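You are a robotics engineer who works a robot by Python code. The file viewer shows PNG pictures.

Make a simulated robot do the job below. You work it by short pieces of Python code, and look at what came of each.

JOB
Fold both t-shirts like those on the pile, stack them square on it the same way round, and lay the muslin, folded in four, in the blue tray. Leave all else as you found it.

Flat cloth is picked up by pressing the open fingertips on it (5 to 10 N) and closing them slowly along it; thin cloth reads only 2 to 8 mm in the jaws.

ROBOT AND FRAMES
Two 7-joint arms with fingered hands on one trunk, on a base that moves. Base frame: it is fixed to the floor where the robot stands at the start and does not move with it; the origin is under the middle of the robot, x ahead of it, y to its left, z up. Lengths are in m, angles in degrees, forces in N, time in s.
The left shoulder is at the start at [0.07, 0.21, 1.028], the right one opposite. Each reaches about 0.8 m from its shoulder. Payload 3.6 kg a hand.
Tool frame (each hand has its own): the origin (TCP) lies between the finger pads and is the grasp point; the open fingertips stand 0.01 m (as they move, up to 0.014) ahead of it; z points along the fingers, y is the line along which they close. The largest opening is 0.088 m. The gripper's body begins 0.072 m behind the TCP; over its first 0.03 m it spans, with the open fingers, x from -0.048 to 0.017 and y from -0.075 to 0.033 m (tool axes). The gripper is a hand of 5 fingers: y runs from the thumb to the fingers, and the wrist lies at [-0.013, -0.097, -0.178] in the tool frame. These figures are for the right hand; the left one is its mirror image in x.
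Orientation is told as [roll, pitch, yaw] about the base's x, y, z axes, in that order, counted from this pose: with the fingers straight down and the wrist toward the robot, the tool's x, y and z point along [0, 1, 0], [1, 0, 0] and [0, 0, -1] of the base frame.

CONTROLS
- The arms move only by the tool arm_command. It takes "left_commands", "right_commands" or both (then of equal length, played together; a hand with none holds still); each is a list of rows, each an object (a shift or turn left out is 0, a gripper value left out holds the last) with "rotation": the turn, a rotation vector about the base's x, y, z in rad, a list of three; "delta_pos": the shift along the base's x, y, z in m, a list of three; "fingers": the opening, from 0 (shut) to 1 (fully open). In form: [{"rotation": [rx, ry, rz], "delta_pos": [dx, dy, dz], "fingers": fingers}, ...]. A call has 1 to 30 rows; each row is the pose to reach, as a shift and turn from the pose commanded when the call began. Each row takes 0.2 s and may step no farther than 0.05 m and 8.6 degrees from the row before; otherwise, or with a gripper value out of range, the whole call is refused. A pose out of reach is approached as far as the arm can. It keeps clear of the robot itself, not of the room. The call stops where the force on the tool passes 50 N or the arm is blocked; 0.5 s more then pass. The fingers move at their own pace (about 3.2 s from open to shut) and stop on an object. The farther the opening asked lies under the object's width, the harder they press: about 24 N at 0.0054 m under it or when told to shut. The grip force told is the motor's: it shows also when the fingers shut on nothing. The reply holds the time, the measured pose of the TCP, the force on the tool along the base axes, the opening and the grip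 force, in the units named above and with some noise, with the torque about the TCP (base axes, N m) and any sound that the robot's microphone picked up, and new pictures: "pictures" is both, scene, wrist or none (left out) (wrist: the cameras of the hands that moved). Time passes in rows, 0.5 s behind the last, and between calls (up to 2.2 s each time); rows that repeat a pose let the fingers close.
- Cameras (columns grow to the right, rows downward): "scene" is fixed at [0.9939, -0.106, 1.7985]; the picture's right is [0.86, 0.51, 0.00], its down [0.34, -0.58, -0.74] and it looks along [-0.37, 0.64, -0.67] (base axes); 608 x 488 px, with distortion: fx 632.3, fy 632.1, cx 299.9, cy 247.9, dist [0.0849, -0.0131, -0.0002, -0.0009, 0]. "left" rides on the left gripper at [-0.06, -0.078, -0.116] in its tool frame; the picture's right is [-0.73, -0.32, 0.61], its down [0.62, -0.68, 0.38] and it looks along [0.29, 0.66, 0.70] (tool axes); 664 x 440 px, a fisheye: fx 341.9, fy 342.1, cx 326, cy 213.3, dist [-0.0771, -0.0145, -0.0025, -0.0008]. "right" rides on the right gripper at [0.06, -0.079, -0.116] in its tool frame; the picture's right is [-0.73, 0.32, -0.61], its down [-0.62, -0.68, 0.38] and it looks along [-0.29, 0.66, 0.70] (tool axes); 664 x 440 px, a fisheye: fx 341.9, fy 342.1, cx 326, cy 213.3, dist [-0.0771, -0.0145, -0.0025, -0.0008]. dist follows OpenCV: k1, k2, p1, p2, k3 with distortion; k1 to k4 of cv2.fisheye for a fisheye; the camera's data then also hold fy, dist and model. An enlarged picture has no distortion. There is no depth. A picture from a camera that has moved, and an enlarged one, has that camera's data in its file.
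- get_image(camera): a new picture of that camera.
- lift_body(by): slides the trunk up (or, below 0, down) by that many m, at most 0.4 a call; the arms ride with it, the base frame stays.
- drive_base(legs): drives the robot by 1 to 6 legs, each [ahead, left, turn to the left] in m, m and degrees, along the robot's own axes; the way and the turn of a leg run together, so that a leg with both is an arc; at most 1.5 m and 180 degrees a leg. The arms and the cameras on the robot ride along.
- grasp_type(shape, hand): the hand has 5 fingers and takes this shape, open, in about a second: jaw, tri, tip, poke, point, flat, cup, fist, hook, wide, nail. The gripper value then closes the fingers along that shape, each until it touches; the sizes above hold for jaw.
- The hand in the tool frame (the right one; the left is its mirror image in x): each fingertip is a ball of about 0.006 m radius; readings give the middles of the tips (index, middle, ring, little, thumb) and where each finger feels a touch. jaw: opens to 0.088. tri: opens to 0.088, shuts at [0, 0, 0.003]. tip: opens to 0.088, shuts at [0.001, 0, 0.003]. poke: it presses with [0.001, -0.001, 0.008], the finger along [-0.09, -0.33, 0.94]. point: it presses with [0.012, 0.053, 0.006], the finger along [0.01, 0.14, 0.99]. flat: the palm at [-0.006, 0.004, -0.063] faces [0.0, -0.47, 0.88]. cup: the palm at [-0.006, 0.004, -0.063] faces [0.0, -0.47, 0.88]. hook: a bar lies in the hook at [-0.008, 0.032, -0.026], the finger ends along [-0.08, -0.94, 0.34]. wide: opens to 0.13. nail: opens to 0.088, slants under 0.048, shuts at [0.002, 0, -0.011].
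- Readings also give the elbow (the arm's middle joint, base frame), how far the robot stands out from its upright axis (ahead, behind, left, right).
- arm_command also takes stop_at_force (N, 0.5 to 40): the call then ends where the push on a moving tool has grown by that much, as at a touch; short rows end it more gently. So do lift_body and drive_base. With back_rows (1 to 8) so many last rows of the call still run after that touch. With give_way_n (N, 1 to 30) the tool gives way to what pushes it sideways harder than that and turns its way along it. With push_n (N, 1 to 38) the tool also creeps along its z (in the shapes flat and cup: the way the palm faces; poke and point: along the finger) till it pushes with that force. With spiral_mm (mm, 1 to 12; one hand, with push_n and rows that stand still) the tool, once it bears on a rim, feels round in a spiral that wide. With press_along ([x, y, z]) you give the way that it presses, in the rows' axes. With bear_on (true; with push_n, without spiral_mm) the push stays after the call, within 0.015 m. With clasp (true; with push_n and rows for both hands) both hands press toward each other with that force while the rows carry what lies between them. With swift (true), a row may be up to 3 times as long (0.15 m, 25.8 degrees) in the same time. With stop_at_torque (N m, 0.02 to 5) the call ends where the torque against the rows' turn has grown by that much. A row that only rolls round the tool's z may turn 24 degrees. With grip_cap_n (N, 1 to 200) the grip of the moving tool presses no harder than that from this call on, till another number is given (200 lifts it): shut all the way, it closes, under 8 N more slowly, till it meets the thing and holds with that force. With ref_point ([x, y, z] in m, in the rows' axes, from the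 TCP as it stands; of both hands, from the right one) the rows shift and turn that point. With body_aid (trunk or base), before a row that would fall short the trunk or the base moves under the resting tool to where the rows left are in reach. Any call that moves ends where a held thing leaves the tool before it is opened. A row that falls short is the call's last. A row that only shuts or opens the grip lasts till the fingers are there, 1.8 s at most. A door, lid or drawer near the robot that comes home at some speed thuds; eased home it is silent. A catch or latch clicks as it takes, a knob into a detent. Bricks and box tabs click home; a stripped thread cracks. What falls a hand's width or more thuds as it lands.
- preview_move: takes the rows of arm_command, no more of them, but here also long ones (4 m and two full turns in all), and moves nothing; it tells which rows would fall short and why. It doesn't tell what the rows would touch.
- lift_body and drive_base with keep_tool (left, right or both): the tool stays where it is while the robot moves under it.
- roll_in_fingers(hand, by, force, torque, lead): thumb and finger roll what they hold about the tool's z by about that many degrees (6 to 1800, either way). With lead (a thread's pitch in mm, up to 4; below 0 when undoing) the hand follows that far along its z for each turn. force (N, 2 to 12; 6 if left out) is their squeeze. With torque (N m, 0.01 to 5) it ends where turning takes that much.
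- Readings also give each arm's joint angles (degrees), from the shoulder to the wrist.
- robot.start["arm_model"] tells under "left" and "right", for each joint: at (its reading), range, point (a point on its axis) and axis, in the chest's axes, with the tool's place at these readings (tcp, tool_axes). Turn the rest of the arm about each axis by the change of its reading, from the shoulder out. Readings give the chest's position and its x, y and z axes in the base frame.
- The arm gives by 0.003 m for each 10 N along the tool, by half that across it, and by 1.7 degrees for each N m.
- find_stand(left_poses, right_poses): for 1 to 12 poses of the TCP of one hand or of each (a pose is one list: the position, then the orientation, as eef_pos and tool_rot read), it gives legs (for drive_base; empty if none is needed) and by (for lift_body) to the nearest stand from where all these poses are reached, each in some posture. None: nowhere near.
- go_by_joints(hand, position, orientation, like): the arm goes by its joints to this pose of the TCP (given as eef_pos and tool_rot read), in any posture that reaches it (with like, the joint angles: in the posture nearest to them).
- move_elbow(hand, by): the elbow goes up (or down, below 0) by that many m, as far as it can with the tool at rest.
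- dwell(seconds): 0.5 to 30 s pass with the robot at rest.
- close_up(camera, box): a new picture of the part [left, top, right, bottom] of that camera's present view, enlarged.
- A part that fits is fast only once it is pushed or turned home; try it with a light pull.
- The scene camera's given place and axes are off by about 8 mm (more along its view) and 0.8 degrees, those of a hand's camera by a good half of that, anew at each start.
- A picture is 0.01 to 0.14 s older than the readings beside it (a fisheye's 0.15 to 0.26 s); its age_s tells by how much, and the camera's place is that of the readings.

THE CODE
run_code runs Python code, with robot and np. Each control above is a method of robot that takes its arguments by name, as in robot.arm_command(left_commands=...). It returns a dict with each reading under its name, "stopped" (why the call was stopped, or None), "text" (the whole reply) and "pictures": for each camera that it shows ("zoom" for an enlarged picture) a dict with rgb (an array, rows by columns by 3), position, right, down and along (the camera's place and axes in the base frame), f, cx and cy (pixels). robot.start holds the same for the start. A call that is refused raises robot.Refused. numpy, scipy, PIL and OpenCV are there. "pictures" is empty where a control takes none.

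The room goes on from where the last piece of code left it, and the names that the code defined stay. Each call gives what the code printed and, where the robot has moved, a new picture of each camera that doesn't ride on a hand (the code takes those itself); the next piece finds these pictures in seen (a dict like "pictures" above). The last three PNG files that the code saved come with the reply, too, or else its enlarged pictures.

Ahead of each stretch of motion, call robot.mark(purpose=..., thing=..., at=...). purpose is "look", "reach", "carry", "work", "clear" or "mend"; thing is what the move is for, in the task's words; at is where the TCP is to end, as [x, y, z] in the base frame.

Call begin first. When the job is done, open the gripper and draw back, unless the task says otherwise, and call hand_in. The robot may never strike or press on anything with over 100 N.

Request:
begin()

```text
The code runs in /workdir/runs/start0.
clock: 0.0
left_eef_pos: [0.3639, 0.4368, 0.9409]
left_tool_rot: [-0.1, 0.0, -0.1]
left_force: [0.0, 0.0, 0.0]
left_wrist_torque: [0.0, 0.0, 0.0]
left_grip_width: 0.0877
left_finger_force: 0.0
left_shape: jaw
left_fingertips: [[-0.0058, 0.0487, 0.0019], [0.0093, 0.0507, 0.0024], [0.0238, 0.0502, 0.0004], [0.0366, 0.0484, -0.0164], [0.0003, -0.0503, 0.0008]]
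left_joint angles: [-58.3, 71.4, 85.0, 126.6, 85.4, -80.9, 18.2]
left_elbow: [0.011, 0.51, 0.989]
right_eef_pos: [0.4497, 0.0636, 1.0052]
right_tool_rot: [0.2, 0.0, 0.0]
right_force: [0.0, 0.0, 0.0]
right_wrist_torque: [0.0, 0.0, 0.0]
right_grip_width: 0.0877
right_finger_force: 0.1
right_shape: jaw
right_fingertips: [[0.005, 0.0491, 0.0019], [-0.0089, 0.05, 0.0027], [-0.0233, 0.0501, 0.0005], [-0.0355, 0.0479, -0.0159], [-0.0003, -0.0497, 0.0008]]
right_joint angles: [141.3, 7.3, -112.5, 104.5, 99.4, -66.7, 92.6]
right_elbow: [0.271, -0.222, 1.261]
trunk travel left (down, up): [-0.564, 0.376]
robot x, y, heading: [0.0012, 0.0019, -0.0]
stands out: [0.51, 0.27, 0.57, 0.28]
chest position: [0.0017, 0.0018, 1.028]
chest axes: [[1.0, 0.0, -0.0017], [0.0, 1.0, -0.0018], [0.0017, 0.0018, 1.0]]
at 0 s; pictures: scene
```

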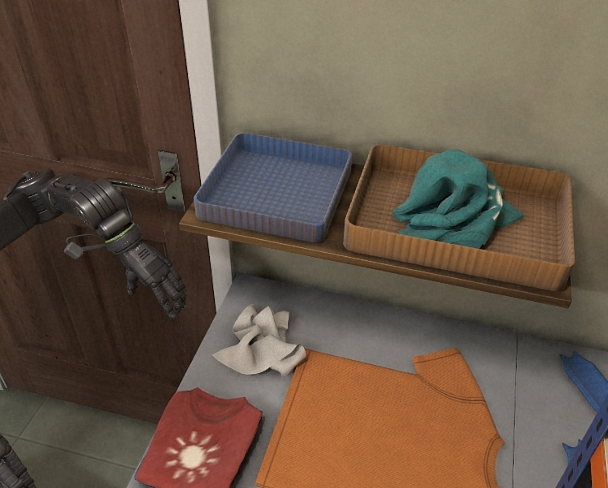

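```python
import numpy as np, cv2
from PIL import Image
print(robot.start.keys())
print(robot.start['text'][:3000])
def save(p,name,scale=1):
    im=Image.fromarray(p['rgb'])
    if scale!=1: im=im.resize((int(im.width*scale),int(im.height*scale)),Image.LANCZOS)
    im.save(name)
P={}
for c in ['scene','left','right']:
    r=robot.get_image(camera=c); P[c]=r['pictures'][c]
    print(c,{k:v for k,v in P[c].items() if k!='rgb'})
    save(P[c],c+'.png',2)
print(robot.start['arm_model'])
```

```text
dict_keys(['stopped', 'text', 'clock', 'left_eef_pos', 'left_tool_rot', 'left_force', 'left_wrist_torque', 'left_grip_width', 'left_finger_force', 'left_shape', 'left_fingertips', 'left_joint angles', 'left_elbow', 'right_eef_pos', 'right_tool_rot', 'right_force', 'right_wrist_torque', 'right_grip_width', 'right_finger_force', 'right_shape', 'right_fingertips', 'right_joint angles', 'right_elbow', 'trunk travel left (down, up)', 'robot x, y, heading', 'stands out', 'chest position', 'chest axes', 'pictures', 'arm_model'])
clock: 0.0
left_eef_pos: [0.3639, 0.4368, 0.9409]
left_tool_rot: [-0.1, 0.0, -0.1]
left_force: [0.0, 0.0, 0.0]
left_wrist_torque: [0.0, 0.0, 0.0]
left_grip_width: 0.0877
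left_finger_force: 0.0
left_shape: jaw
left_fingertips: [[-0.0058, 0.0487, 0.0019], [0.0093, 0.0507, 0.0024], [0.0238, 0.0502, 0.0004], [0.0366, 0.0484, -0.0164], [0.0003, -0.0503, 0.0008]]
left_joint angles: [-58.3, 71.4, 85.0, 126.6, 85.4, -80.9, 18.2]
left_elbow: [0.011, 0.51, 0.989]
right_eef_pos: [0.4497, 0.0636, 1.0052]
right_tool_rot: [0.2, 0.0, 0.0]
right_force: [0.0, 0.0, 0.0]
right_wrist_torque: [0.0, 0.0, 0.0]
right_grip_width: 0.0877
right_finger_force: 0.1
right_shape: jaw
right_fingertips: [[0.005, 0.0491, 0.0019], [-0.0089, 0.05, 0.0027], [-0.0233, 0.0501, 0.0005], [-0.0355, 0.0479, -0.0159], [-0.0003, -0.0497, 0.0008]]
right_joint angles: [141.3, 7.3, -112.5, 104.5, 99.4, -66.7, 92.6]
right_elbow: [0.271, -0.222, 1.261]
trunk travel left (down, up): [-0.564, 0.376]
robot x, y, heading: [0.0012, 0.0019, -0.0]
stands out: [0.51, 0.27, 0.57, 0.28]
chest position: [0.0017, 0.0018, 1.028]
chest axes: [[1.0, 0.0, -0.0017], [0.0, 1.0, -0.0018], [0.0017, 0.0018, 1.0]]
scene {'position': array([ 0.9939, -0.106 ,  1.7985]), 'right': array([0.863 , 0.5052, 0.    ]), 'down': array([ 0.339 , -0.579 , -0.7415]), 'along': array([-0.3746,  0.6399, -0.671 ]), 'f': 632.3, 'cx': 299.9, 'cy': 247.9, 'fy': 632.1, 'dist': array([ 0.0849, -0.0131, -0.0002, -0.0009,  0.    ]), 'model': 'radial', 'age_s': 0.043}
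left {'position': array([0.2845, 0.3787, 1.0566]), 'right': array([-0.3239, -0.7266, -0.6059]), 'down': array([-0.6813,  0.6235, -0.3834]), 'along': array([ 0.6564,  0.2886, -0.697 ]), 'f': 341.9, 'cx': 326.0, 'cy': 213.3, 'fy': 342.1, 'dist': array([-0.0771, -0.0145, -0.0025, -0.0008]), 'model': 'fisheye', 'age_s': 0.193}
right {'position': array([0.3719, 0.1229, 1.1211]), 'right': array([ 0.3242, -0.7275,  0.6047]), 'down': array([-0.6808, -0.6232, -0.3848]), 'along': array([ 0.6568, -0.287 , -0.6973]), 'f': 341.9, 'cx': 326.0, 'cy': 213.3, 'fy': 342.1, 'dist': array([-0.0771, -0.0145, -0.0025, -0.0008]), 'model': 'fisheye', 'age_s': 0.22}
{'left': {'at': [-58.3, 71.35, 85.03, 126.63, 85.35, -80.92, 18.21], 'range': [[-66.0, 170.0], [-23.0, 147.0], [-147.0, 147.0], [2.0, 144.0], [-164.0, 164.0], [-81.0, 81.0], [-172.0, 172.0]], 'point': [[0.0683, 0.1405, 0.0005], [0.0683, 0.2085, 0.0006], [0.0433, 0.2957, -0.0147], [0.0096, 0.5085, -0.0382], [0.0965, 0.5072, 0.0063], [0.2634, 0.4457, 0.0935], [0.2966, 0.4458, 0.0496]], 'axis': [[0.0, -1.0, -0.0018], [0.527, 0.0015, -0.8499], [0.2717, -0.9478, 0.1668], [0.4552, -0.0261, -0.89], [-0.8426, 0.3104, -0.4401], [-0.2499, -0.9492, -0.191], [-0.6041, -0.0013, 0.7969]], 'slides': [False, False, False, False, False, False, False], 'tcp': [0.3607, 0.4335, -0.0841], 'tool_axes': [[0.001, 1.0, 0.0024], [1.0, -0.001, 0.0028], [0.0028, 0.0024, -1.0]]}, 'right': {'at': [141.28, 7.27, -112.48, 104.5, 99.37, -66.68, 92.65], 'range': [[-66.0, 170.0], [-23.0, 147.0], [-147.0, 147.0], [2.0, 144.0], [-164.0, 164.0], [-81.0, 81.0], [-172.0, 172.0]], 'point': [[0.0683, -0.1442, 0.0], [0.0683, -0.2121, -0.0001], [0.1253, -0.2239, 0.0712], [0.2691, -0.2247, 0.2333], [0.3083, -0.1359, 0.2229], [0.3489, 0.0462, 0.1566], [0.3821, 0.0465, 0.1127]],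 'axis': [[0.0, -1.0, -0.0018], [0.7813, 0.0011, -0.6242], [0.6192, -0.128, 0.7748], [-0.6917, 0.3781, 0.6153], [0.2049, 0.9197, -0.3349], [0.7959, 0.0427, 0.604], [0.6043, 0.0057, -0.7967]], 'slides': [False, False, False, False, False, False, False], 'tcp': [0.4463, 0.0601, -0.0209], 'tool_axes': [[-0.0006, 1.0, 0.0067], [1.0, 0.0006, 0.0032], [0.0032, 0.0067, -1.0]]}}
at 0 s; pictures: scene.png, left.png, right.png
```

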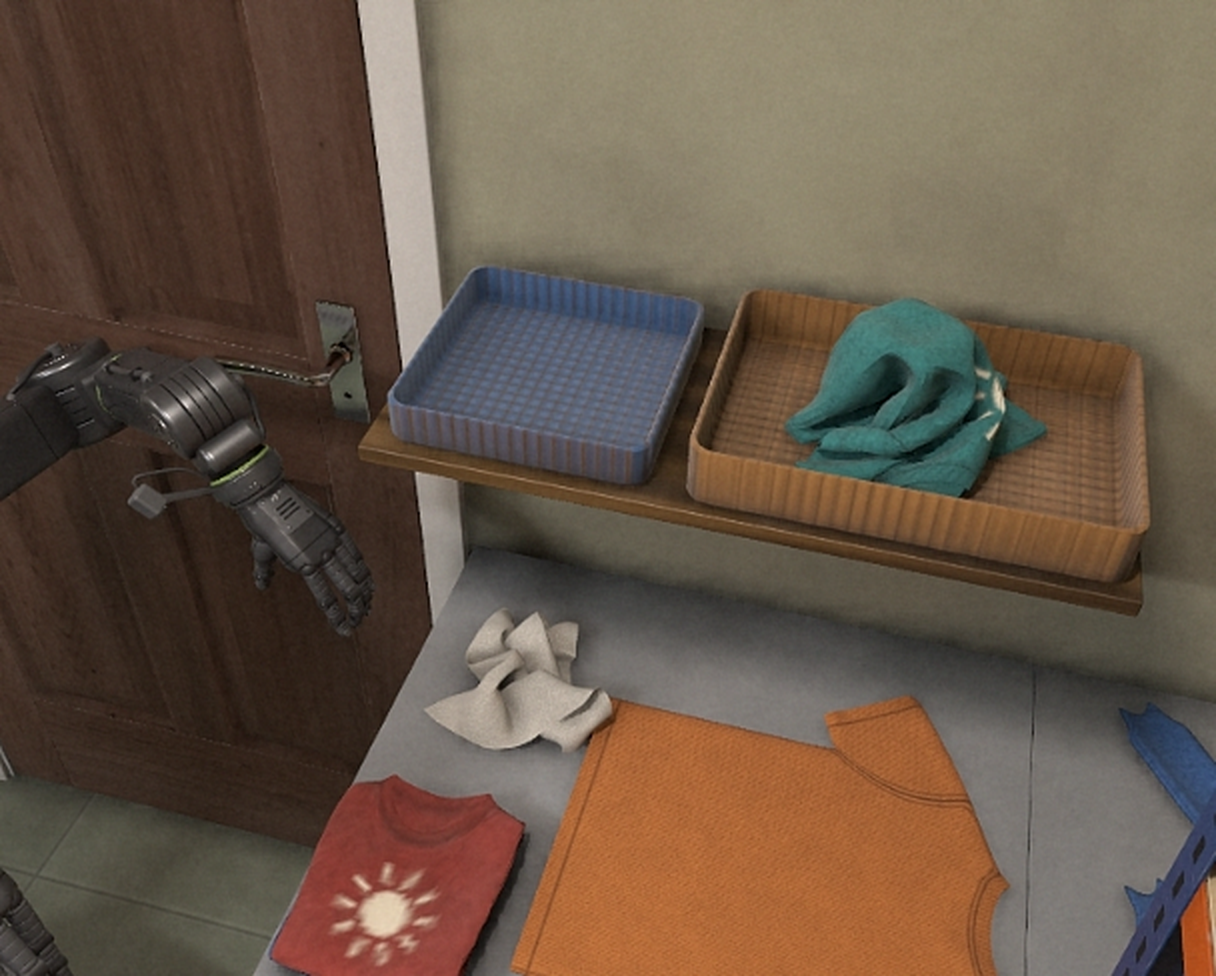

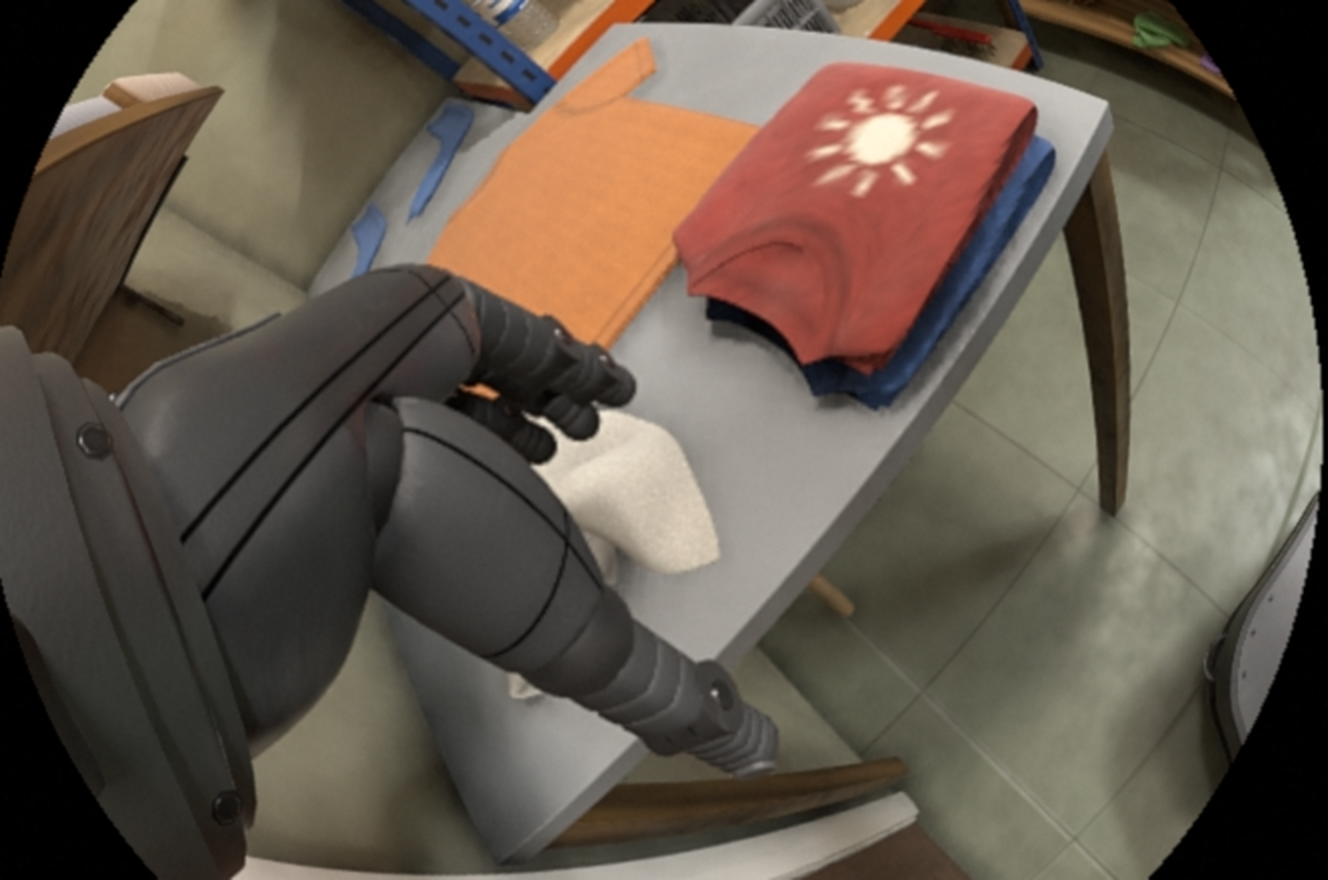

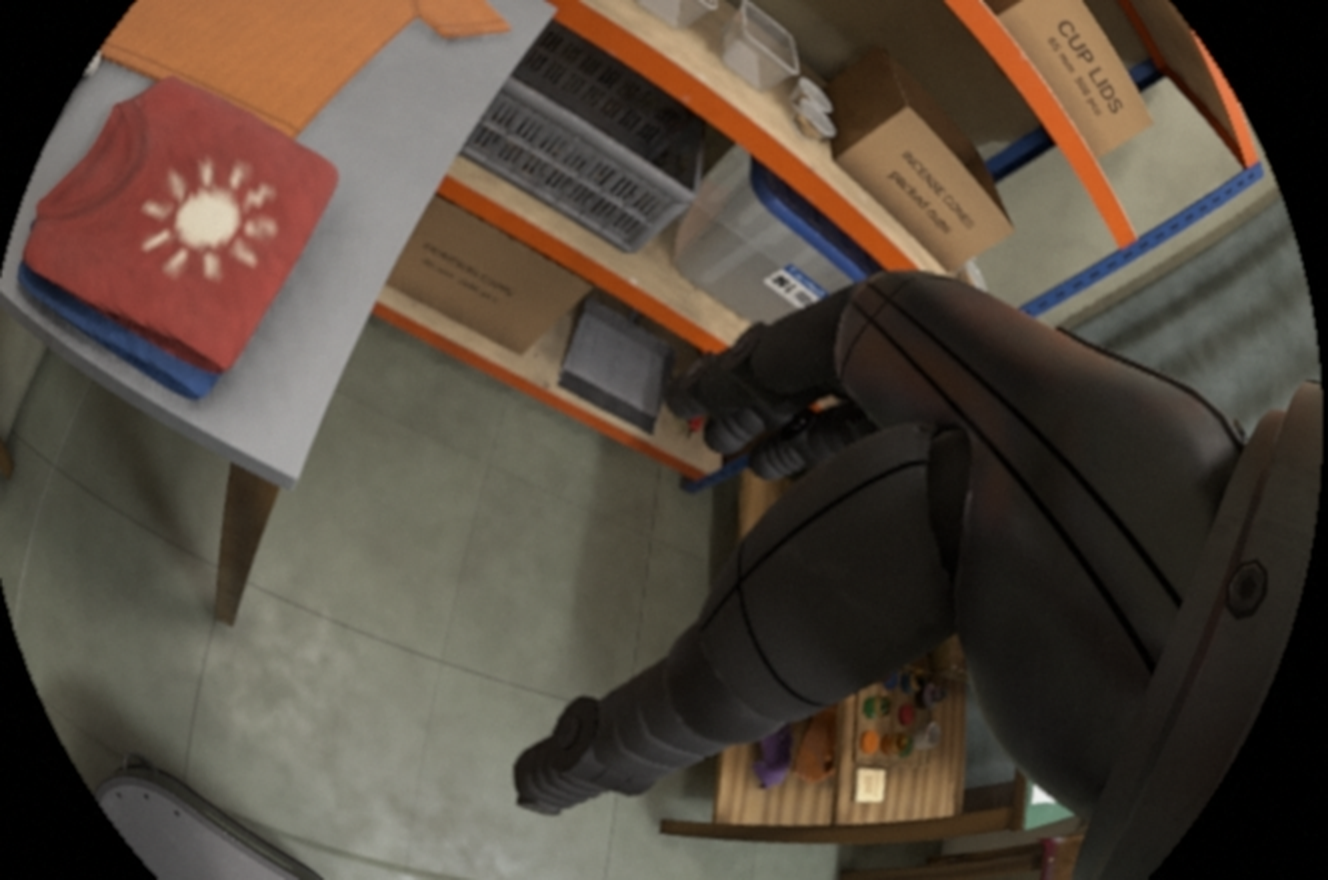

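```python
def ray(p,u,v):
    K=np.array([[p['f'],0,p['cx']],[0,p.get('fy',p['f']),p['cy']],[0,0,1.]])
    pt=np.array([[[u,v]]],float)
    m=p.get('model')
    if m=='fisheye':
        x=(u-p['cx'])/p['f']; y=(v-p['cy'])/p.get('fy',p['f']); rd=np.hypot(x,y); k=p['dist']
        th=rd
        for _ in range(30):
            f=th*(1+k[0]*th**2+k[1]*th**4+k[2]*th**6+k[3]*th**8)-rd
            df=1+3*k[0]*th**2+5*k[1]*th**4+7*k[2]*th**6+9*k[3]*th**8
            th-=f/df
        s=np.sin(th)/max(rd,1e-9)
        d=np.array([x*s,y*s,np.cos(th)])
    elif m=='radial':
        x,y=cv2.undistortPoints(pt,K,np.array(p['dist'],float))[0,0]; d=np.array([x,y,1])
    else:
        d=np.array([(u-p['cx'])/p['f'],(v-p['cy'])/p.get('fy',p['f']),1])
    w=d[0]*np.array(p['right'])+d[1]*np.array(p['down'])+d[2]*np.array(p['along'])
    return np.array(p['position'],float),w/np.linalg.norm(w)
def proj(p,X):
    X=np.asarray(X,float); d=X-np.array(p['position'])
    x=d@np.array(p['right']);y=d@np.array(p['down']);z=d@np.array(p['along'])
    m=p.get('model'); fy=p.get('fy',p['f'])
    if m=='fisheye':
        r=np.hypot(x,y); th=np.arctan2(r,z); k=p['dist']
        rd=th*(1+k[0]*th**2+k[1]*th**4+k[2]*th**6+k[3]*th**8)
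        s=rd/np.maximum(r,1e-9)
        u=p['cx']+p['f']*x*s; v=p['cy']+fy*y*s
        bad=th>1.45
        u=np.where(bad,-1e4,u); v=np.where(bad,-1e4,v)
        return np.stack([u,v],-1)
    a=x/z;b=y/z
    if m=='radial':
        k1,k2,p1,p2,k3=p['dist']; r2=a*a+b*b; s=1+k1*r2+k2*r2**2+k3*r2**3
        a,b=a*s+2*p1*a*b+p2*(r2+2*a*a), b*s+p1*(r2+2*b*b)+2*p2*a*b
    return np.stack([p['cx']+p['f']*a,p['cy']+fy*b],-1)
def onz(p,u,v,z):
    o,d=ray(p,u,v); return o+d*(z-o[2])/d[2]
def tri(*obs):
    A=np.zeros((3,3));b=np.zeros(3);R=[]
    for p,u,v in obs:
        o,d=ray(p,u,v);M=np.eye(3)-np.outer(d,d);A+=M;b+=M@o;R.append((o,M))
    X=np.linalg.solve(A,b)
    return np.round(X,4),[round(float(np.linalg.norm(M@(X-o))),4) for o,M in R]
S,L,Rr=P['scene'],P['left'],P['right']
print('sun',tri((S,385/2,912/2),(L,882/2,139/2),(Rr,208/2,218/2)))
print('table corner near',tri((L,1108/2,102/2),(Rr,297/2,480/2)))
print('table corner far right',tri((L,612/2,24/2),(Rr,556/2,8/2)))
print('table corner wall',tri((L,503/2,862/2),(S,472/2,547/2)))
print('muslin tip',tri((L,718/2,556/2),(S,425/2,711/2)))
print('sleeve',tri((L,655/2,70/2),(Rr,447/2,37/2)))
print('sleeve',tri((L,648/2,39/2),(Rr,511/2,29/2)))
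print('red neck',tri((L,690/2,293/2),(S,490/2,794/2),(Rr,114/2,105/2)))
print('red neck',tri((L,803/2,363/2),(S,395/2,775/2)))
```

```text
sun (array([0.556 , 0.2868, 0.8216]), [0.0003, 0.0005, 0.0007])
table corner near (array([0.4982, 0.1502, 0.7858]), [0.0014, 0.0014])
table corner far right (array([1.0791, 0.3138, 0.7905]), [0.0016, 0.0016])
table corner wall (array([0.349 , 0.7066, 0.7841]), [0.0047, 0.0047])
muslin tip (array([0.443 , 0.4887, 0.7912]), [0.0021, 0.0021])
sleeve (array([0.8824, 0.3323, 0.7909]), [0.0021, 0.0021])
sleeve (array([0.966 , 0.3079, 0.7901]), [0.0042, 0.0042])
red neck (array([0.564 , 0.4264, 0.8203]), [0.003, 0.0022, 0.003])
red neck (array([0.4781, 0.3993, 0.8193]), [0.0014, 0.0014])
at 0 s; pictures: none, as the robot has not moved
```

```python
ZT=0.788
TH=np.radians(15.5)
O=np.array([0.4982,0.1502,0])
EA=np.array([np.cos(TH),np.sin(TH),0]); EB=np.array([-np.sin(TH),np.cos(TH),0])
def W(a,b,z=ZT): return O+a*EA+b*EB+np.array([0,0,z])
def T(X):
    X=np.asarray(X,float); d=X-O; return np.round(np.array([d@EA,d@EB,X[2]]),4)
from PIL import ImageDraw
def ortho(p,z=ZT,a0=-0.1,a1=0.9,b0=-0.1,b1=0.75,res=1000,grid=0.05,name=None):
    # a to right, b up
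    A,B=np.meshgrid(np.arange(a0,a1,1/res),np.arange(b1,b0,-1/res))
    X=O+A[...,None]*EA+B[...,None]*EB+np.array([0,0,z])
    uv=proj(p,X).astype(np.float32)
    im=cv2.remap(p['rgb'],uv[...,0],uv[...,1],cv2.INTER_CUBIC)
    im=Image.fromarray(im); d=ImageDraw.Draw(im,'RGBA')
    if grid:
        for a in np.arange(np.ceil(a0/grid)*grid,a1,grid):
            x=(a-a0)*res; d.line([(x,0),(x,im.height)],fill=(255,255,255,60)); d.text((x+2,2),'%.2f'%a,fill=(255,255,0,255))
        for b in np.arange(np.ceil(b0/grid)*grid,b1,grid):
            y=(b1-b)*res; d.line([(0,y),(im.width,y)],fill=(255,255,255,60)); d.text((2,y+1),'%.2f'%b,fill=(255,255,0,255))
    if name: im.save(name)
    return im
ortho(S,name='o1.png',b1=0.9,a1=1.0);ortho(L,name='o2.png',a1=1.0);ortho(Rr,name='o3.png',a1=1.0)
```

```text
at 0 s; pictures: o1.png, o2.png, o3.png
```

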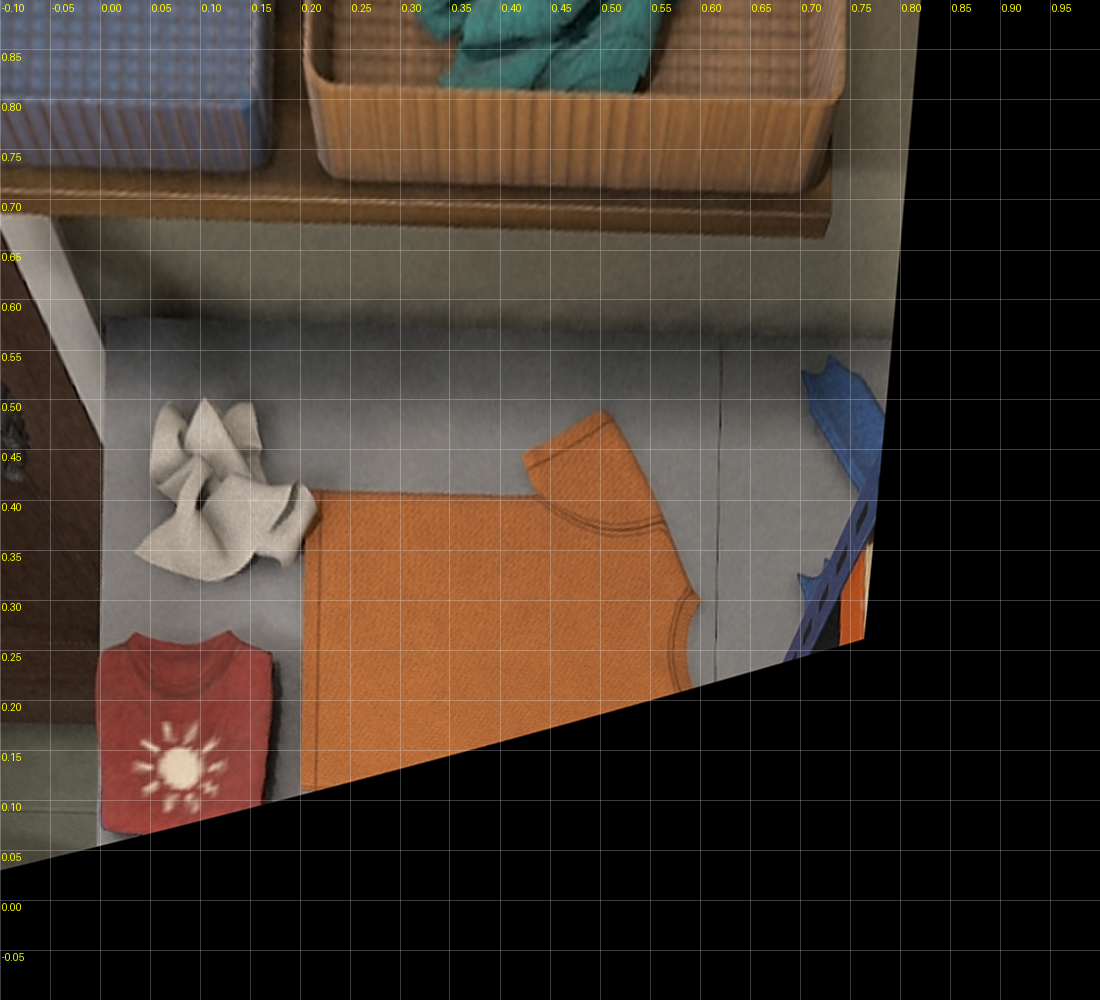

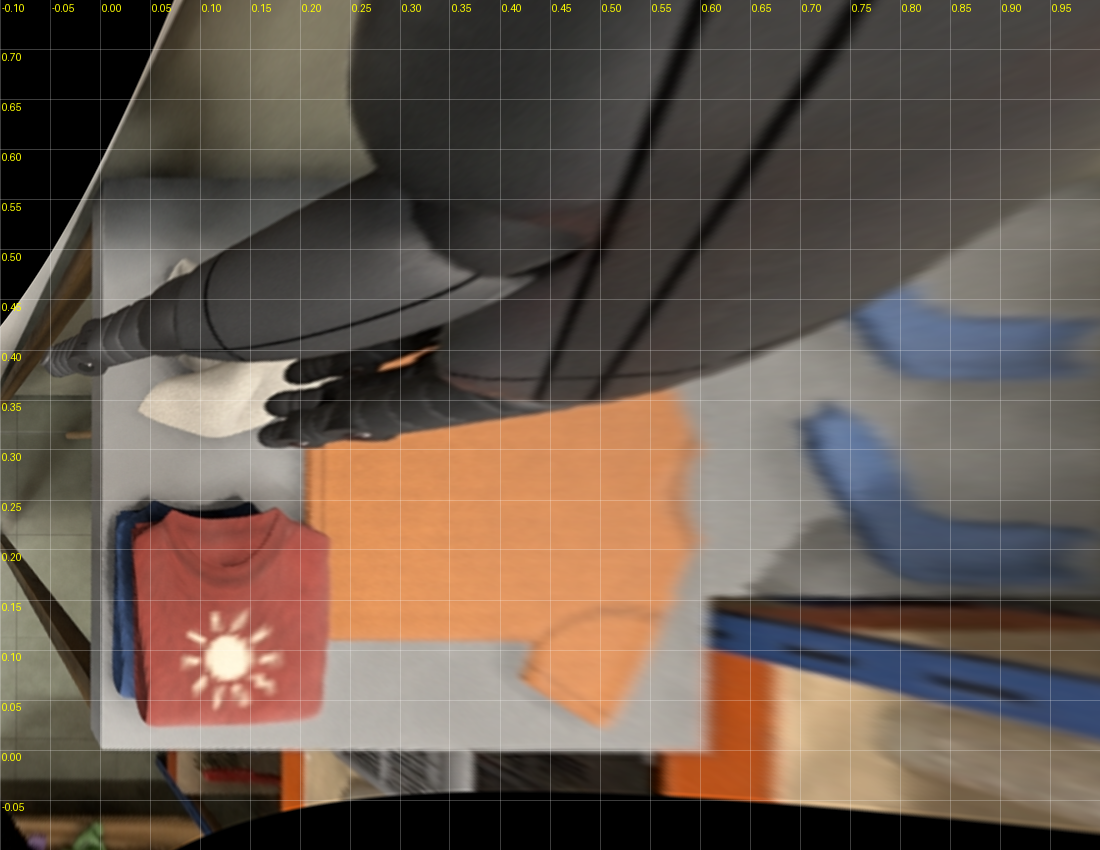

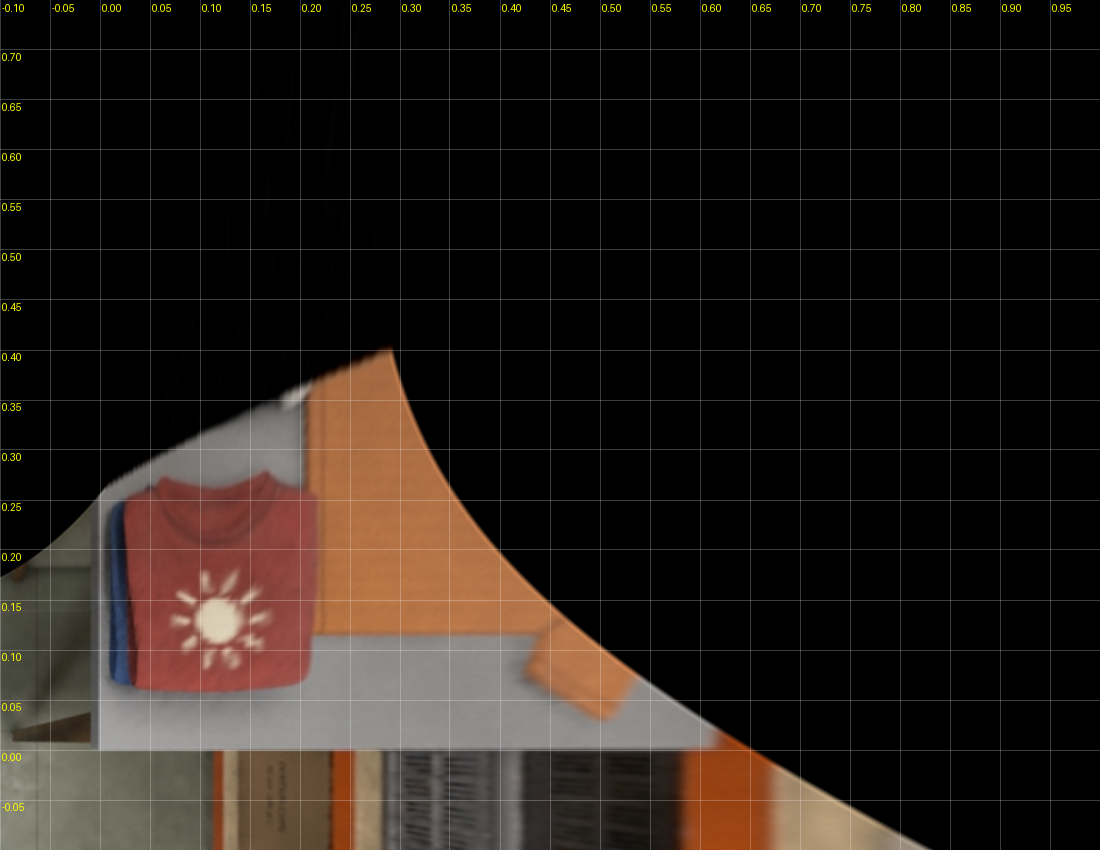

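```python
z1=robot.close_up(camera='left',box=[320,15,550,220])['pictures']['zoom']; save(z1,'z1.png')
z2=robot.close_up(camera='scene',box=[190,280,330,400])['pictures']['zoom']; save(z2,'z2.png')
z3=robot.close_up(camera='scene',box=[370,130,550,270])['pictures']['zoom']; save(z3,'z3.png')
print(z1['rgb'].shape,{k:v for k,v in z1.items() if k!='rgb'})
```

```text
(664, 664, 3) {'position': array([0.2845, 0.3787, 1.0566]), 'right': array([-0.3239, -0.7266, -0.6059]), 'down': array([-0.6813,  0.6235, -0.3834]), 'along': array([ 0.6564,  0.2886, -0.697 ]), 'f': 614.1, 'cx': 12.4, 'cy': 612.7, 'age_s': 0.193}
at 0 s; pictures: z1.png, z2.png, z3.png
```

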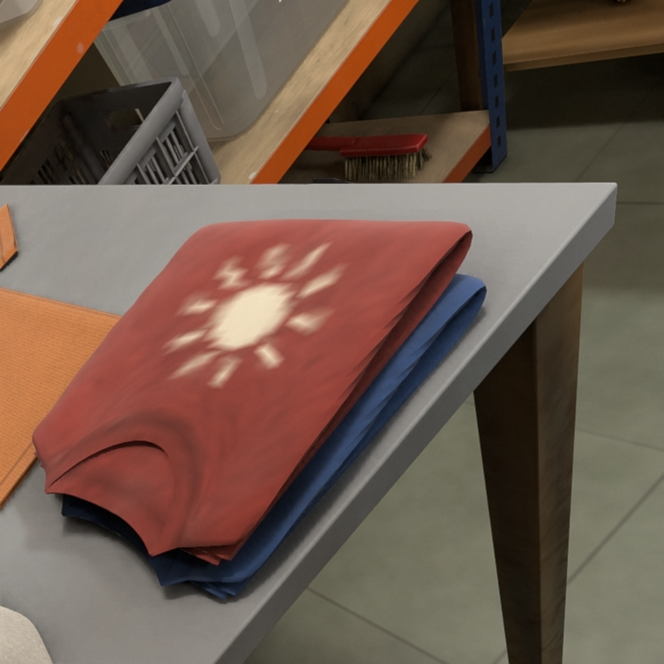

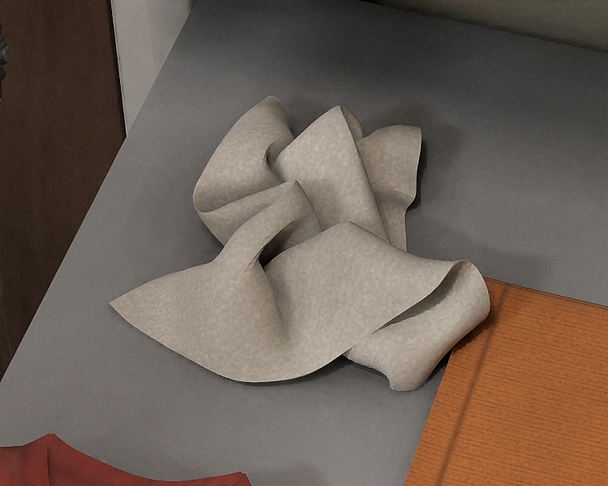

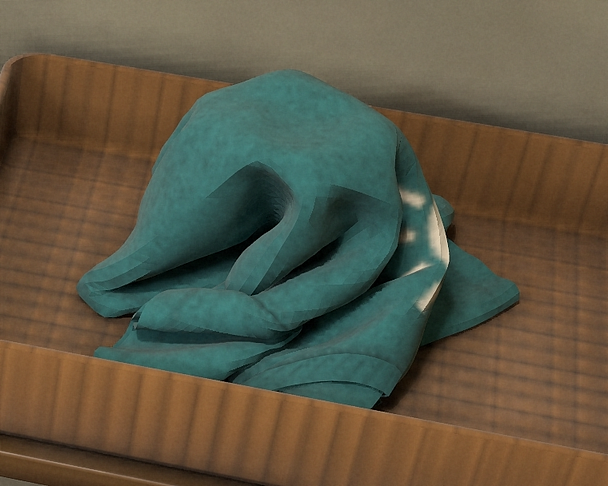

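```python
X,e=tri((S,1141/2,606/2),(L,222/2,90/2)); print('shelf far corner',X,T(X),e)
zs=X[2]
for n,(u,v) in dict(shelfL=(360,447),shelfR=(1142,601),blueFLbot=(392,436),blueFRbot=(645,485),brownFLbot=(692,500),brownFRbot=(1125,582)).items():
    print(n,T(onz(S,u/2,v/2,zs+0.005)))
for h in (0.04,0.05,0.06):
  print(h,[T(onz(S,u/2,v/2,zs+h)) for u,v in [(389,398),(478,267),(704,298),(652,450)]])
  print(h,[T(onz(S,u/2,v/2,zs+h+0.01)) for u,v in [(690,445),(748,290),(1143,348),(1148,530)]])
print('robot',T([0,0,0]))
z1=robot.close_up(camera='left',box=[0,20,160,180])['pictures']['zoom']; save(z1,'z1.png')
z2=robot.close_up(camera='right',box=[0,0,300,300])['pictures']['zoom']; save(z2,'z2.png')
z3=robot.close_up(camera='scene',box=[0,130,230,340])['pictures']['zoom']; save(z3,'z3.png')
```

```text
shelf far corner [1.0115 0.6356 1.1191] [0.6243 0.3306 1.1191] [0.0008, 0.0008]
shelfL [0.0112 0.3484 1.1241]
shelfR [0.6237 0.3319 1.1241]
blueFLbot [0.0312 0.3686 1.1241]
blueFRbot [0.25   0.3628 1.1241]
brownFLbot [0.2901 0.3549 1.1241]
brownFRbot [0.613  0.3486 1.1241]
0.04 [array([0.0302, 0.375 , 1.1591]), array([0.0359, 0.5835, 1.1591]), array([0.2511, 0.5868, 1.1591]), array([0.2541, 0.3659, 1.1591])]
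0.04 [array([0.2836, 0.3677, 1.1691]), array([0.2893, 0.5943, 1.1691]), array([0.6235, 0.5878, 1.1691]), array([0.6168, 0.3577, 1.1691])]
0.05 [array([0.0362, 0.3632, 1.1691]), array([0.0418, 0.5684, 1.1691]), array([0.2535, 0.5716, 1.1691]), array([0.2565, 0.3543, 1.1691])]
0.05 [array([0.2856, 0.3558, 1.1791]), array([0.2912, 0.5789, 1.1791]), array([0.6201, 0.5724, 1.1791]), array([0.6135, 0.346 , 1.1791])]
0.06 [array([0.0421, 0.3514, 1.1791]), array([0.0476, 0.5534, 1.1791]), array([0.256 , 0.5565, 1.1791]), array([0.2589, 0.3426, 1.1791])]
0.06 [array([0.2876, 0.3439, 1.1891]), array([0.2931, 0.5634, 1.1891]), array([0.6167, 0.557 , 1.1891]), array([0.6102, 0.3343, 1.1891])]
robot [-0.5202 -0.0116  0.    ]
at 0 s; pictures: z1.png, z2.png, z3.png
```

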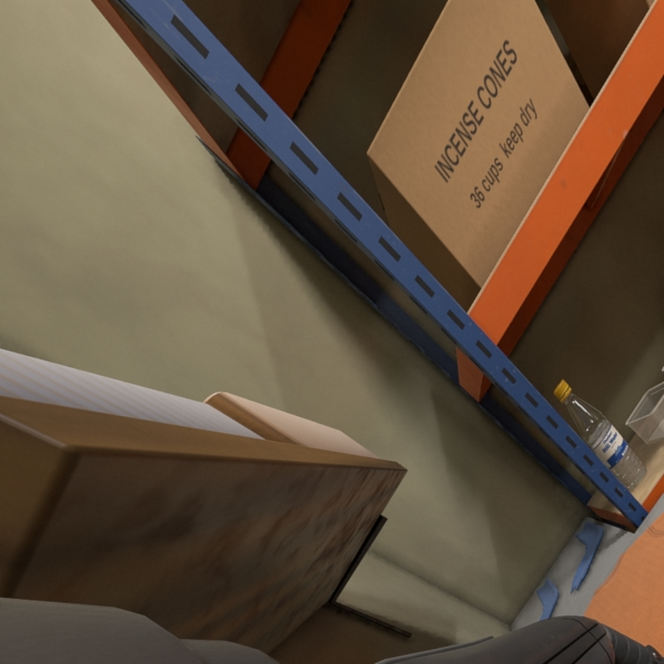

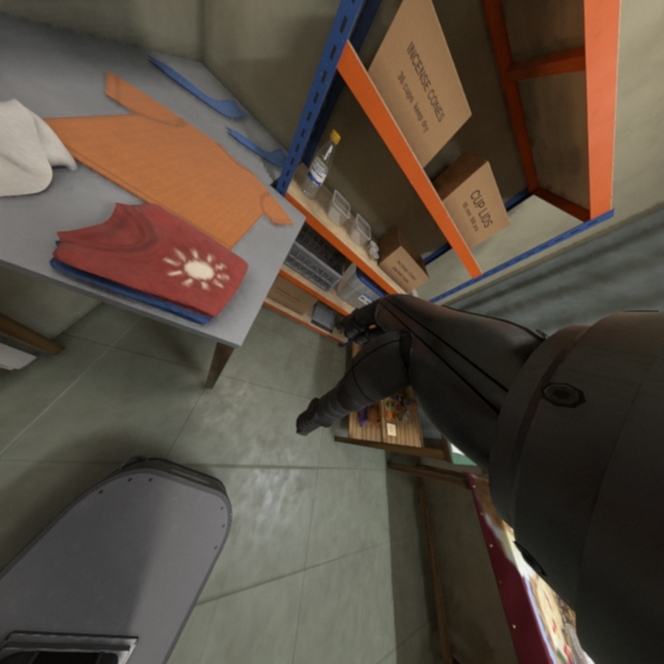

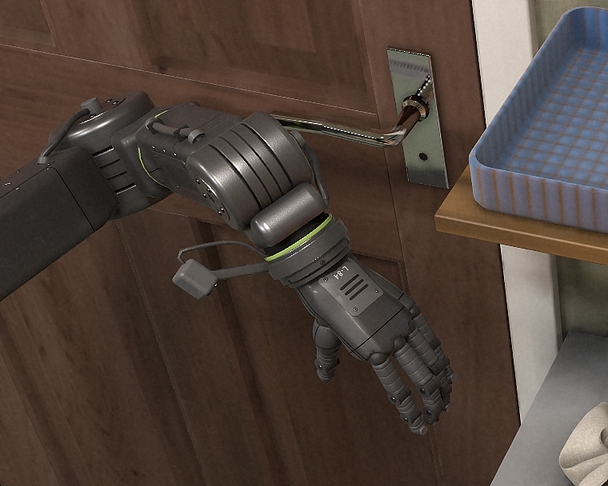

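```python
from scipy.spatial.transform import Rotation as Rot
# rack / legs / base
print('leg foot',[ (x,T(x[0])) for x in [tri((L,1112/2,513/2),(Rr,226/2,623/2))]])
print('rack far foot',[ (x,T(x[0])) for x in [tri((L,1036/2,66/2),(Rr,686/2,487/2))]])
for u,v in [(228,497),(215,478),(150,459),(120,468),(230,530),(200,590),(0,570),(60,510)]:
    print('base',[np.round(onz(z2,u,v,z),3) for z in (0.2,0.3)])
for u,v in [(283,188),(305,222)]:
    print('rack',T(onz(z2,u,v,0.788)))
print('wood table',[T(onz(z2,u,v,0.45)) for u,v in [(335,440),(447,455),(350,345)]],[T(onz(z2,u,v,0.0)) for u,v in [(335,440),(388,468),(350,345)]])
z4=robot.close_up(camera='right',box=[330,0,664,334])['pictures']['zoom']; save(z4,'z1.png')
z5=robot.close_up(camera='left',box=[364,140,664,440])['pictures']['zoom']; save(z5,'z2.png')
z6=robot.close_up(camera='right',box=[0,240,200,440])['pictures']['zoom']; save(z6,'z3.png')
print(robot.find_stand(right_poses=[list(W(0.5,0.45,0.80))+[0,0,105]],left_poses=[list(W(0.22,0.39,0.80))+[0,0,105]]))
```

```text
leg foot [((array([ 0.5091,  0.1792, -0.0284]), [0.0055, 0.0055]), array([ 0.0183,  0.025 , -0.0284]))]
rack far foot [((array([ 1.3181, -0.4617,  0.0382]), [0.0001, 0.0001]), array([ 0.6266, -0.8088,  0.0382]))]
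base [array([ 0.197, -0.16 ,  0.2  ]), array([ 0.216, -0.129,  0.3  ])]
base [array([ 0.232, -0.075,  0.2  ]), array([ 0.247, -0.054,  0.3  ])]
base [array([0.22 , 0.152, 0.2  ]), array([0.237, 0.149, 0.3  ])]
base [array([0.181, 0.202, 0.2  ]), array([0.202, 0.193, 0.3  ])]
base [array([ 0.124, -0.229,  0.2  ]), array([ 0.151, -0.191,  0.3  ])]
base [array([-0.003, -0.228,  0.2  ]), array([ 0.038, -0.19 ,  0.3  ])]
base [array([-0.015,  0.235,  0.2  ]), array([0.027, 0.222, 0.3  ])]
base [array([0.081, 0.237, 0.2  ]), array([0.112, 0.225, 0.3  ])]
rack [0.6767 0.1237 0.788 ]
rack [ 0.5757 -0.0044  0.788 ]
wood table [array([-0.1405, -0.528 ,  0.45  ]), array([-0.1419, -1.6552,  0.45  ]), array([ 0.3801, -0.5836,  0.45  ])] [array([-0.1482, -0.887 ,  0.    ]), array([-0.3002, -1.512 ,  0.    ]), array([ 0.7215, -0.9799,  0.    ])]
{'stopped': None, 'text': 'legs: [[0.825, 0.075, 0.0], [0.0, 0.0, 90.0]]\nby: 0.0', 'legs': [[0.825, 0.075, 0.0], [0.0, 0.0, 90.0]], 'by': 0.0, 'pictures': {}}
at 0 s; pictures: scene, z1.png, z2.png, z3.png
```

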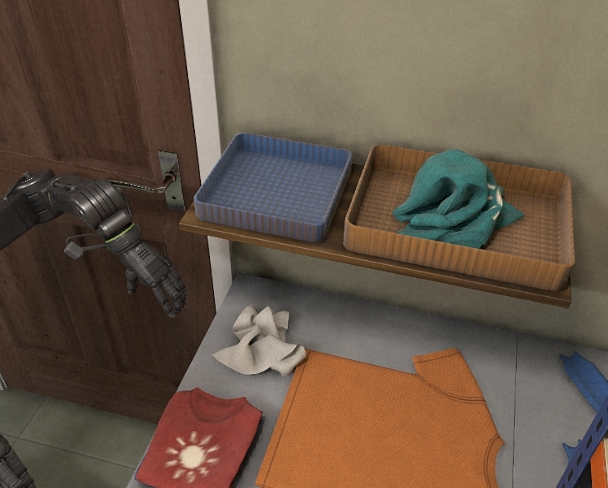

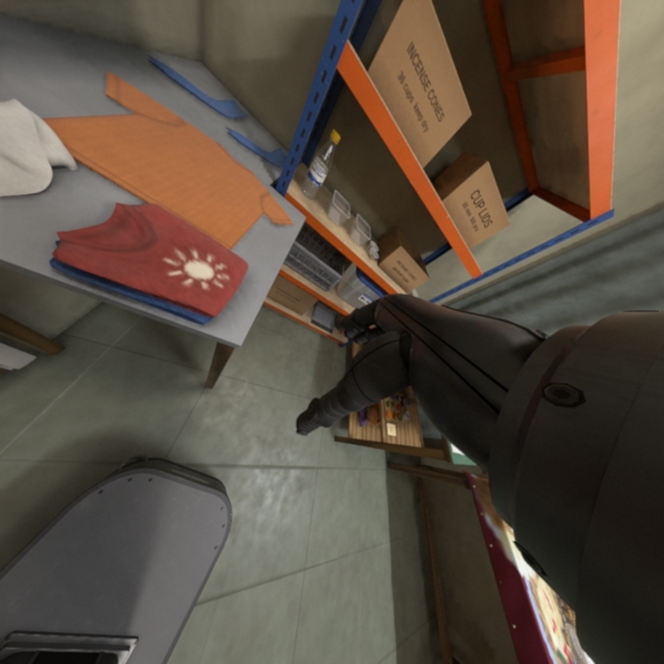

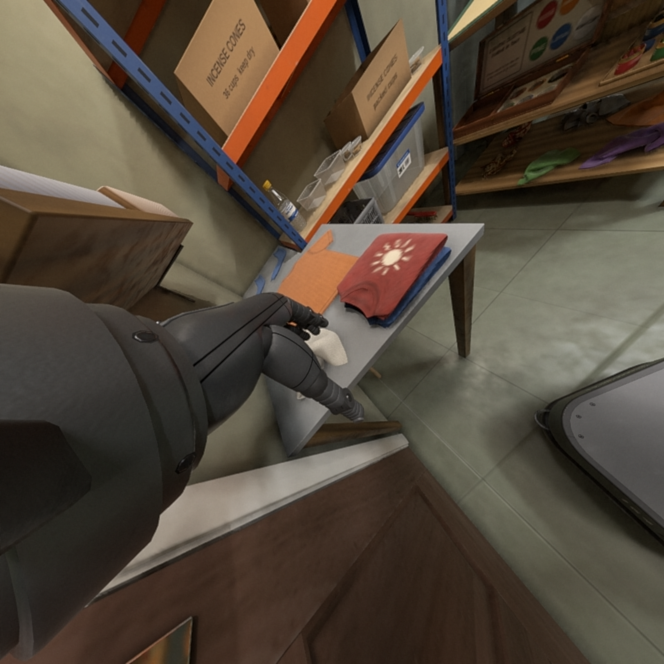

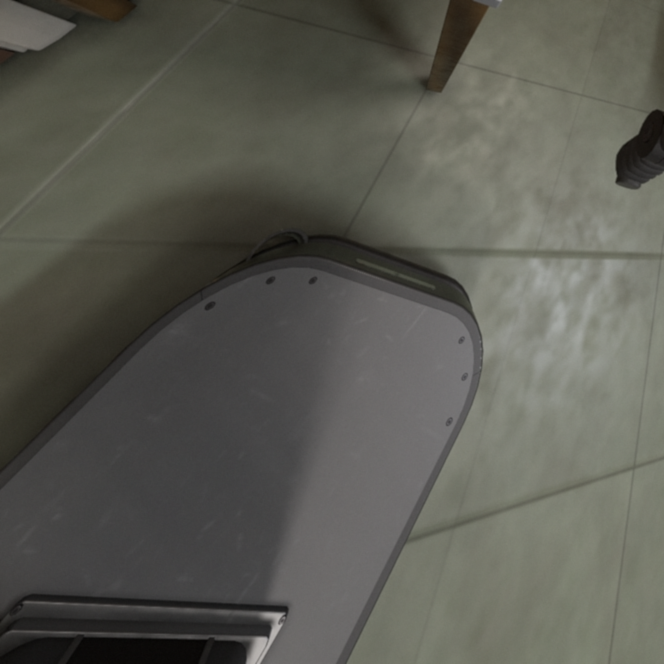

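```python
AM=robot.start['arm_model']
from scipy.optimize import least_squares
def rodr(a,t):
    a=a/np.linalg.norm(a);K=np.array([[0,-a[2],a[1]],[a[2],0,-a[0]],[-a[1],a[0],0]])
    return np.eye(3)+np.sin(t)*K+(1-np.cos(t))*K@K
AMn={h:{k:np.array(v,float) for k,v in AM[h].items()} for h in AM}
def fk(h,q):
    m=AMn[h];R=np.eye(3);t=np.zeros(3);pts=[]
    for i in range(7):
        p=m['point'][i];pts.append(R@p+t)
        Ri=rodr(m['axis'][i],np.radians(q[i]-m['at'][i]))
        t=R@(p-Ri@p)+t;R=R@Ri
    return R@m['tcp']+t,R@m['tool_axes'].T,np.array(pts)
R0=np.array([[0,1,0],[1,0,0],[0,0,-1.]]).T
def rpy2R(rpy): return Rot.from_euler('xyz',rpy,degrees=True).as_matrix()@R0
def R2rpy(R): return Rot.from_matrix(R@R0.T).as_euler('xyz',degrees=True)
for h in ('left','right'):
    p,R,pts=fk(h,np.zeros(7)); print(h,np.round(p,3),np.round(R,2),np.round(pts,3))
r=robot.preview_move(right_commands=[{'delta_pos':[-0.1,-0.25,0.0]}]); print(r)
r=robot.preview_move(left_commands=[{'delta_pos':[0.0,-0.2,0.05]}]); print(r)
print(robot.start['stands out'])
help(robot)
```

```text
left [ 0.04   0.197 -0.798] [[ 0.   0.8 -0.6]
 [ 1.   0.   0. ]
 [ 0.  -0.6 -0.8]] [[ 0.068  0.14   0.   ]
 [ 0.068  0.208  0.001]
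 [ 0.068  0.209 -0.091]
 [ 0.098  0.209 -0.306]
 [ 0.069  0.209 -0.399]
 [ 0.069  0.21  -0.597]
 [ 0.069  0.21  -0.652]]
right [ 0.04  -0.198 -0.798] [[ 0.   0.8 -0.6]
 [ 1.   0.   0. ]
 [ 0.  -0.6 -0.8]] [[ 0.068 -0.144  0.   ]
 [ 0.068 -0.212 -0.   ]
 [ 0.068 -0.212 -0.092]
 [ 0.098 -0.212 -0.307]
 [ 0.069 -0.211 -0.4  ]
 [ 0.069 -0.211 -0.598]
 [ 0.069 -0.211 -0.653]]
{'stopped': None, 'text': 'every row is in reach\nright fingertips at the last pose, as now bent (base frame): [[0.398, -0.182, 1.004], [0.399, -0.196, 1.003], [0.399, -0.21, 1.006], [0.397, -0.223, 1.022], [0.299, -0.187, 1.005]]', 'every row is in reach': '', 'right fingertips at the last pose, as now bent (base frame)': [[0.398, -0.182, 1.004], [0.399, -0.196, 1.003], [0.399, -0.21, 1.006], [0.397, -0.223, 1.022], [0.299, -0.187, 1.005]], 'pictures': {}}
{'stopped': None, 'text': 'left hand would fall short: row 1 (row 1: joint 1, 6 at its end (1 is at the shoulder); short by 0.145 m and 0.0 degrees; another posture of the arm reaches the last pose; with body_aid the robot looks for a place from which the rows are in reach)\nleft fingertips at the last pose, as now bent (base frame): [[0.412, 0.231, 0.99], [0.413, 0.245, 0.989], [0.413, 0.259, 0.992], [0.411, 0.272, 1.008], [0.313, 0.236, 0.991]]', 'left hand would fall short': 'row 1 (row 1: joint 1, 6 at its end (1 is at the shoulder); short by 0.145 m and 0.0 degrees; another posture of the arm reaches the last pose; with body_aid the robot looks for a place from which the rows are in reach)', 'left fingertips at the last pose, as now bent (base frame)': [[0.412, 0.231, 0.99], [0.413, 0.245, 0.989], [0.413, 0.259, 0.992], [0.411, 0.272, 1.008], [0.313, 0.236, 0.991]], 'pictures': {}}
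[0.51, 0.27, 0.57, 0.28]
Help on Robot in module __main__ object:

class Robot(builtins.object)
 |  Methods defined here:
 |
 |  __copy__ lambda self, *memo
 |
 |  __deepcopy__ lambda self, *memo
 |
 |  __getattr__(self, name)
 |
 |  __init__(self)
 |      Initialize self.  See help(type(self)) for accurate signature.
 |
 |  ----------------------------------------------------------------------
 |  Data descriptors defined here:
 |
 |  __dict__
 |      dictionary for instance variables
 |
 |  __weakref__
 |      list of weak references to the object
 |
 |  ----------------------------------------------------------------------
 |  Data and other attributes defined here:
 |
 |  Refused = <class '__main__.Refused'>
at 0 s; pictures: scene
```

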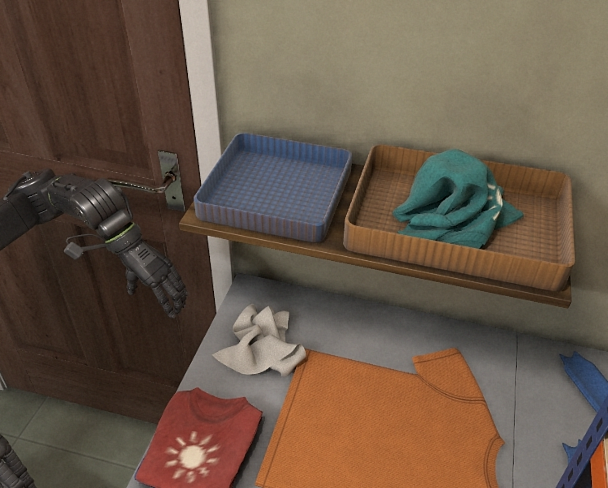

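```python
def axes0(h):
    m=AMn[h];R=np.eye(3);out=[]
    for i in range(7):
        out.append(R@m['axis'][i]); R=R@rodr(m['axis'][i],np.radians(-m['at'][i]))
    return np.round(out,2)
print(axes0('left'),axes0('right'))
def ik_all(h,p,R,n=72):
    # p,R in chest frame; returns list of (swivel,q,elbow)
    sg=1 if h=='left' else -1
    p0,Rz,pts0=ZERO[h]
    sh=pts0[1]; w_t=Rz.T@(pts0[5]-p0); w=p+R@w_t
    d=np.linalg.norm(w-sh)
    ax=AX[h]
    e=pts0[3]
    qs=np.radians(np.linspace(2,144,285))
    ws=WS[h]; ds=np.linalg.norm(ws-sh,axis=1)
    i0=int(np.argmax(ds))
    if d>ds[i0] or d<ds[-1]: return []
    q4=np.interp(-d,-ds[i0:],qs[i0:])
    R4=rodr(ax[3],q4); w0=e+R4@(pts0[5]-e)-sh
    u=(w-sh)/d; v0=w0/np.linalg.norm(w0)
    c=np.cross(v0,u); Ra=rodr(c,np.arctan2(np.linalg.norm(c),v0@u))
    out=[]
    rng=AMn[h]['range']
    for s in np.linspace(-np.pi,np.pi,n,endpoint=False):
        Rs=rodr(u,s)@Ra
        e1=Rot.from_matrix(Rs).as_euler('YXZ')
        Rw=(Rs@R4).T@R@Rz.T
        e2=Rot.from_matrix(Rw).as_euler('ZYZ')
        best=[]
        for A in (e1,np.array([e1[0]+np.pi,np.pi-e1[1],e1[2]+np.pi])):
          for B in (e2,np.array([e2[0]+np.pi,-e2[1],e2[2]+np.pi])):
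            q=np.degrees([A[0]*np.sign(ax[0][1]),A[1]*np.sign(ax[1][0]),A[2]*np.sign(ax[2][2]),q4,B[0]*np.sign(ax[4][2]),B[1]*np.sign(ax[5][1]),B[2]*np.sign(ax[6][2])])
            q=(q+180)%360-180
            mg=np.min(np.minimum(q-rng[:,0],rng[:,1]-q))
            if mg>=0: out.append((np.degrees(s),q,sh+Rs@(e-sh),mg))
    return out
ZERO={h:fk(h,np.zeros(7)) for h in AMn}
AX={h:axes0(h) for h in AMn}
WS={h:np.array([ZERO[h][2][3]+rodr(AX[h][3],q)@(ZERO[h][2][5]-ZERO[h][2][3]) for q in np.radians(np.linspace(2,144,285))]) for h in AMn}
for h,p in (('left',[0.33,0.2,-0.25]),('right',[0.33,-0.2,-0.25])):
    sol=ik_all(h,np.array(p),R0,24)
    for s,q,e,mg in sol:
        pp,RR,_=fk(h,q); print(h,round(s),np.round(q),np.round(e,2),round(mg),np.round(np.linalg.norm(pp-p),3),np.round(np.abs(RR-R0).max(),2))
```

```text
[[ 0. -1. -0.]
 [ 1. -0.  0.]
 [-0. -0.  1.]
 [-0. -1. -0.]
 [-0. -0.  1.]
 [-0. -1. -0.]
 [-0. -0.  1.]] [[ 0. -1. -0.]
 [-1. -0. -0.]
 [ 0.  0. -1.]
 [-0. -1. -0.]
 [ 0.  0. -1.]
 [ 0. -1. -0.]
 [ 0.  0. -1.]]
at 0 s; pictures: none, as the robot has not moved
```

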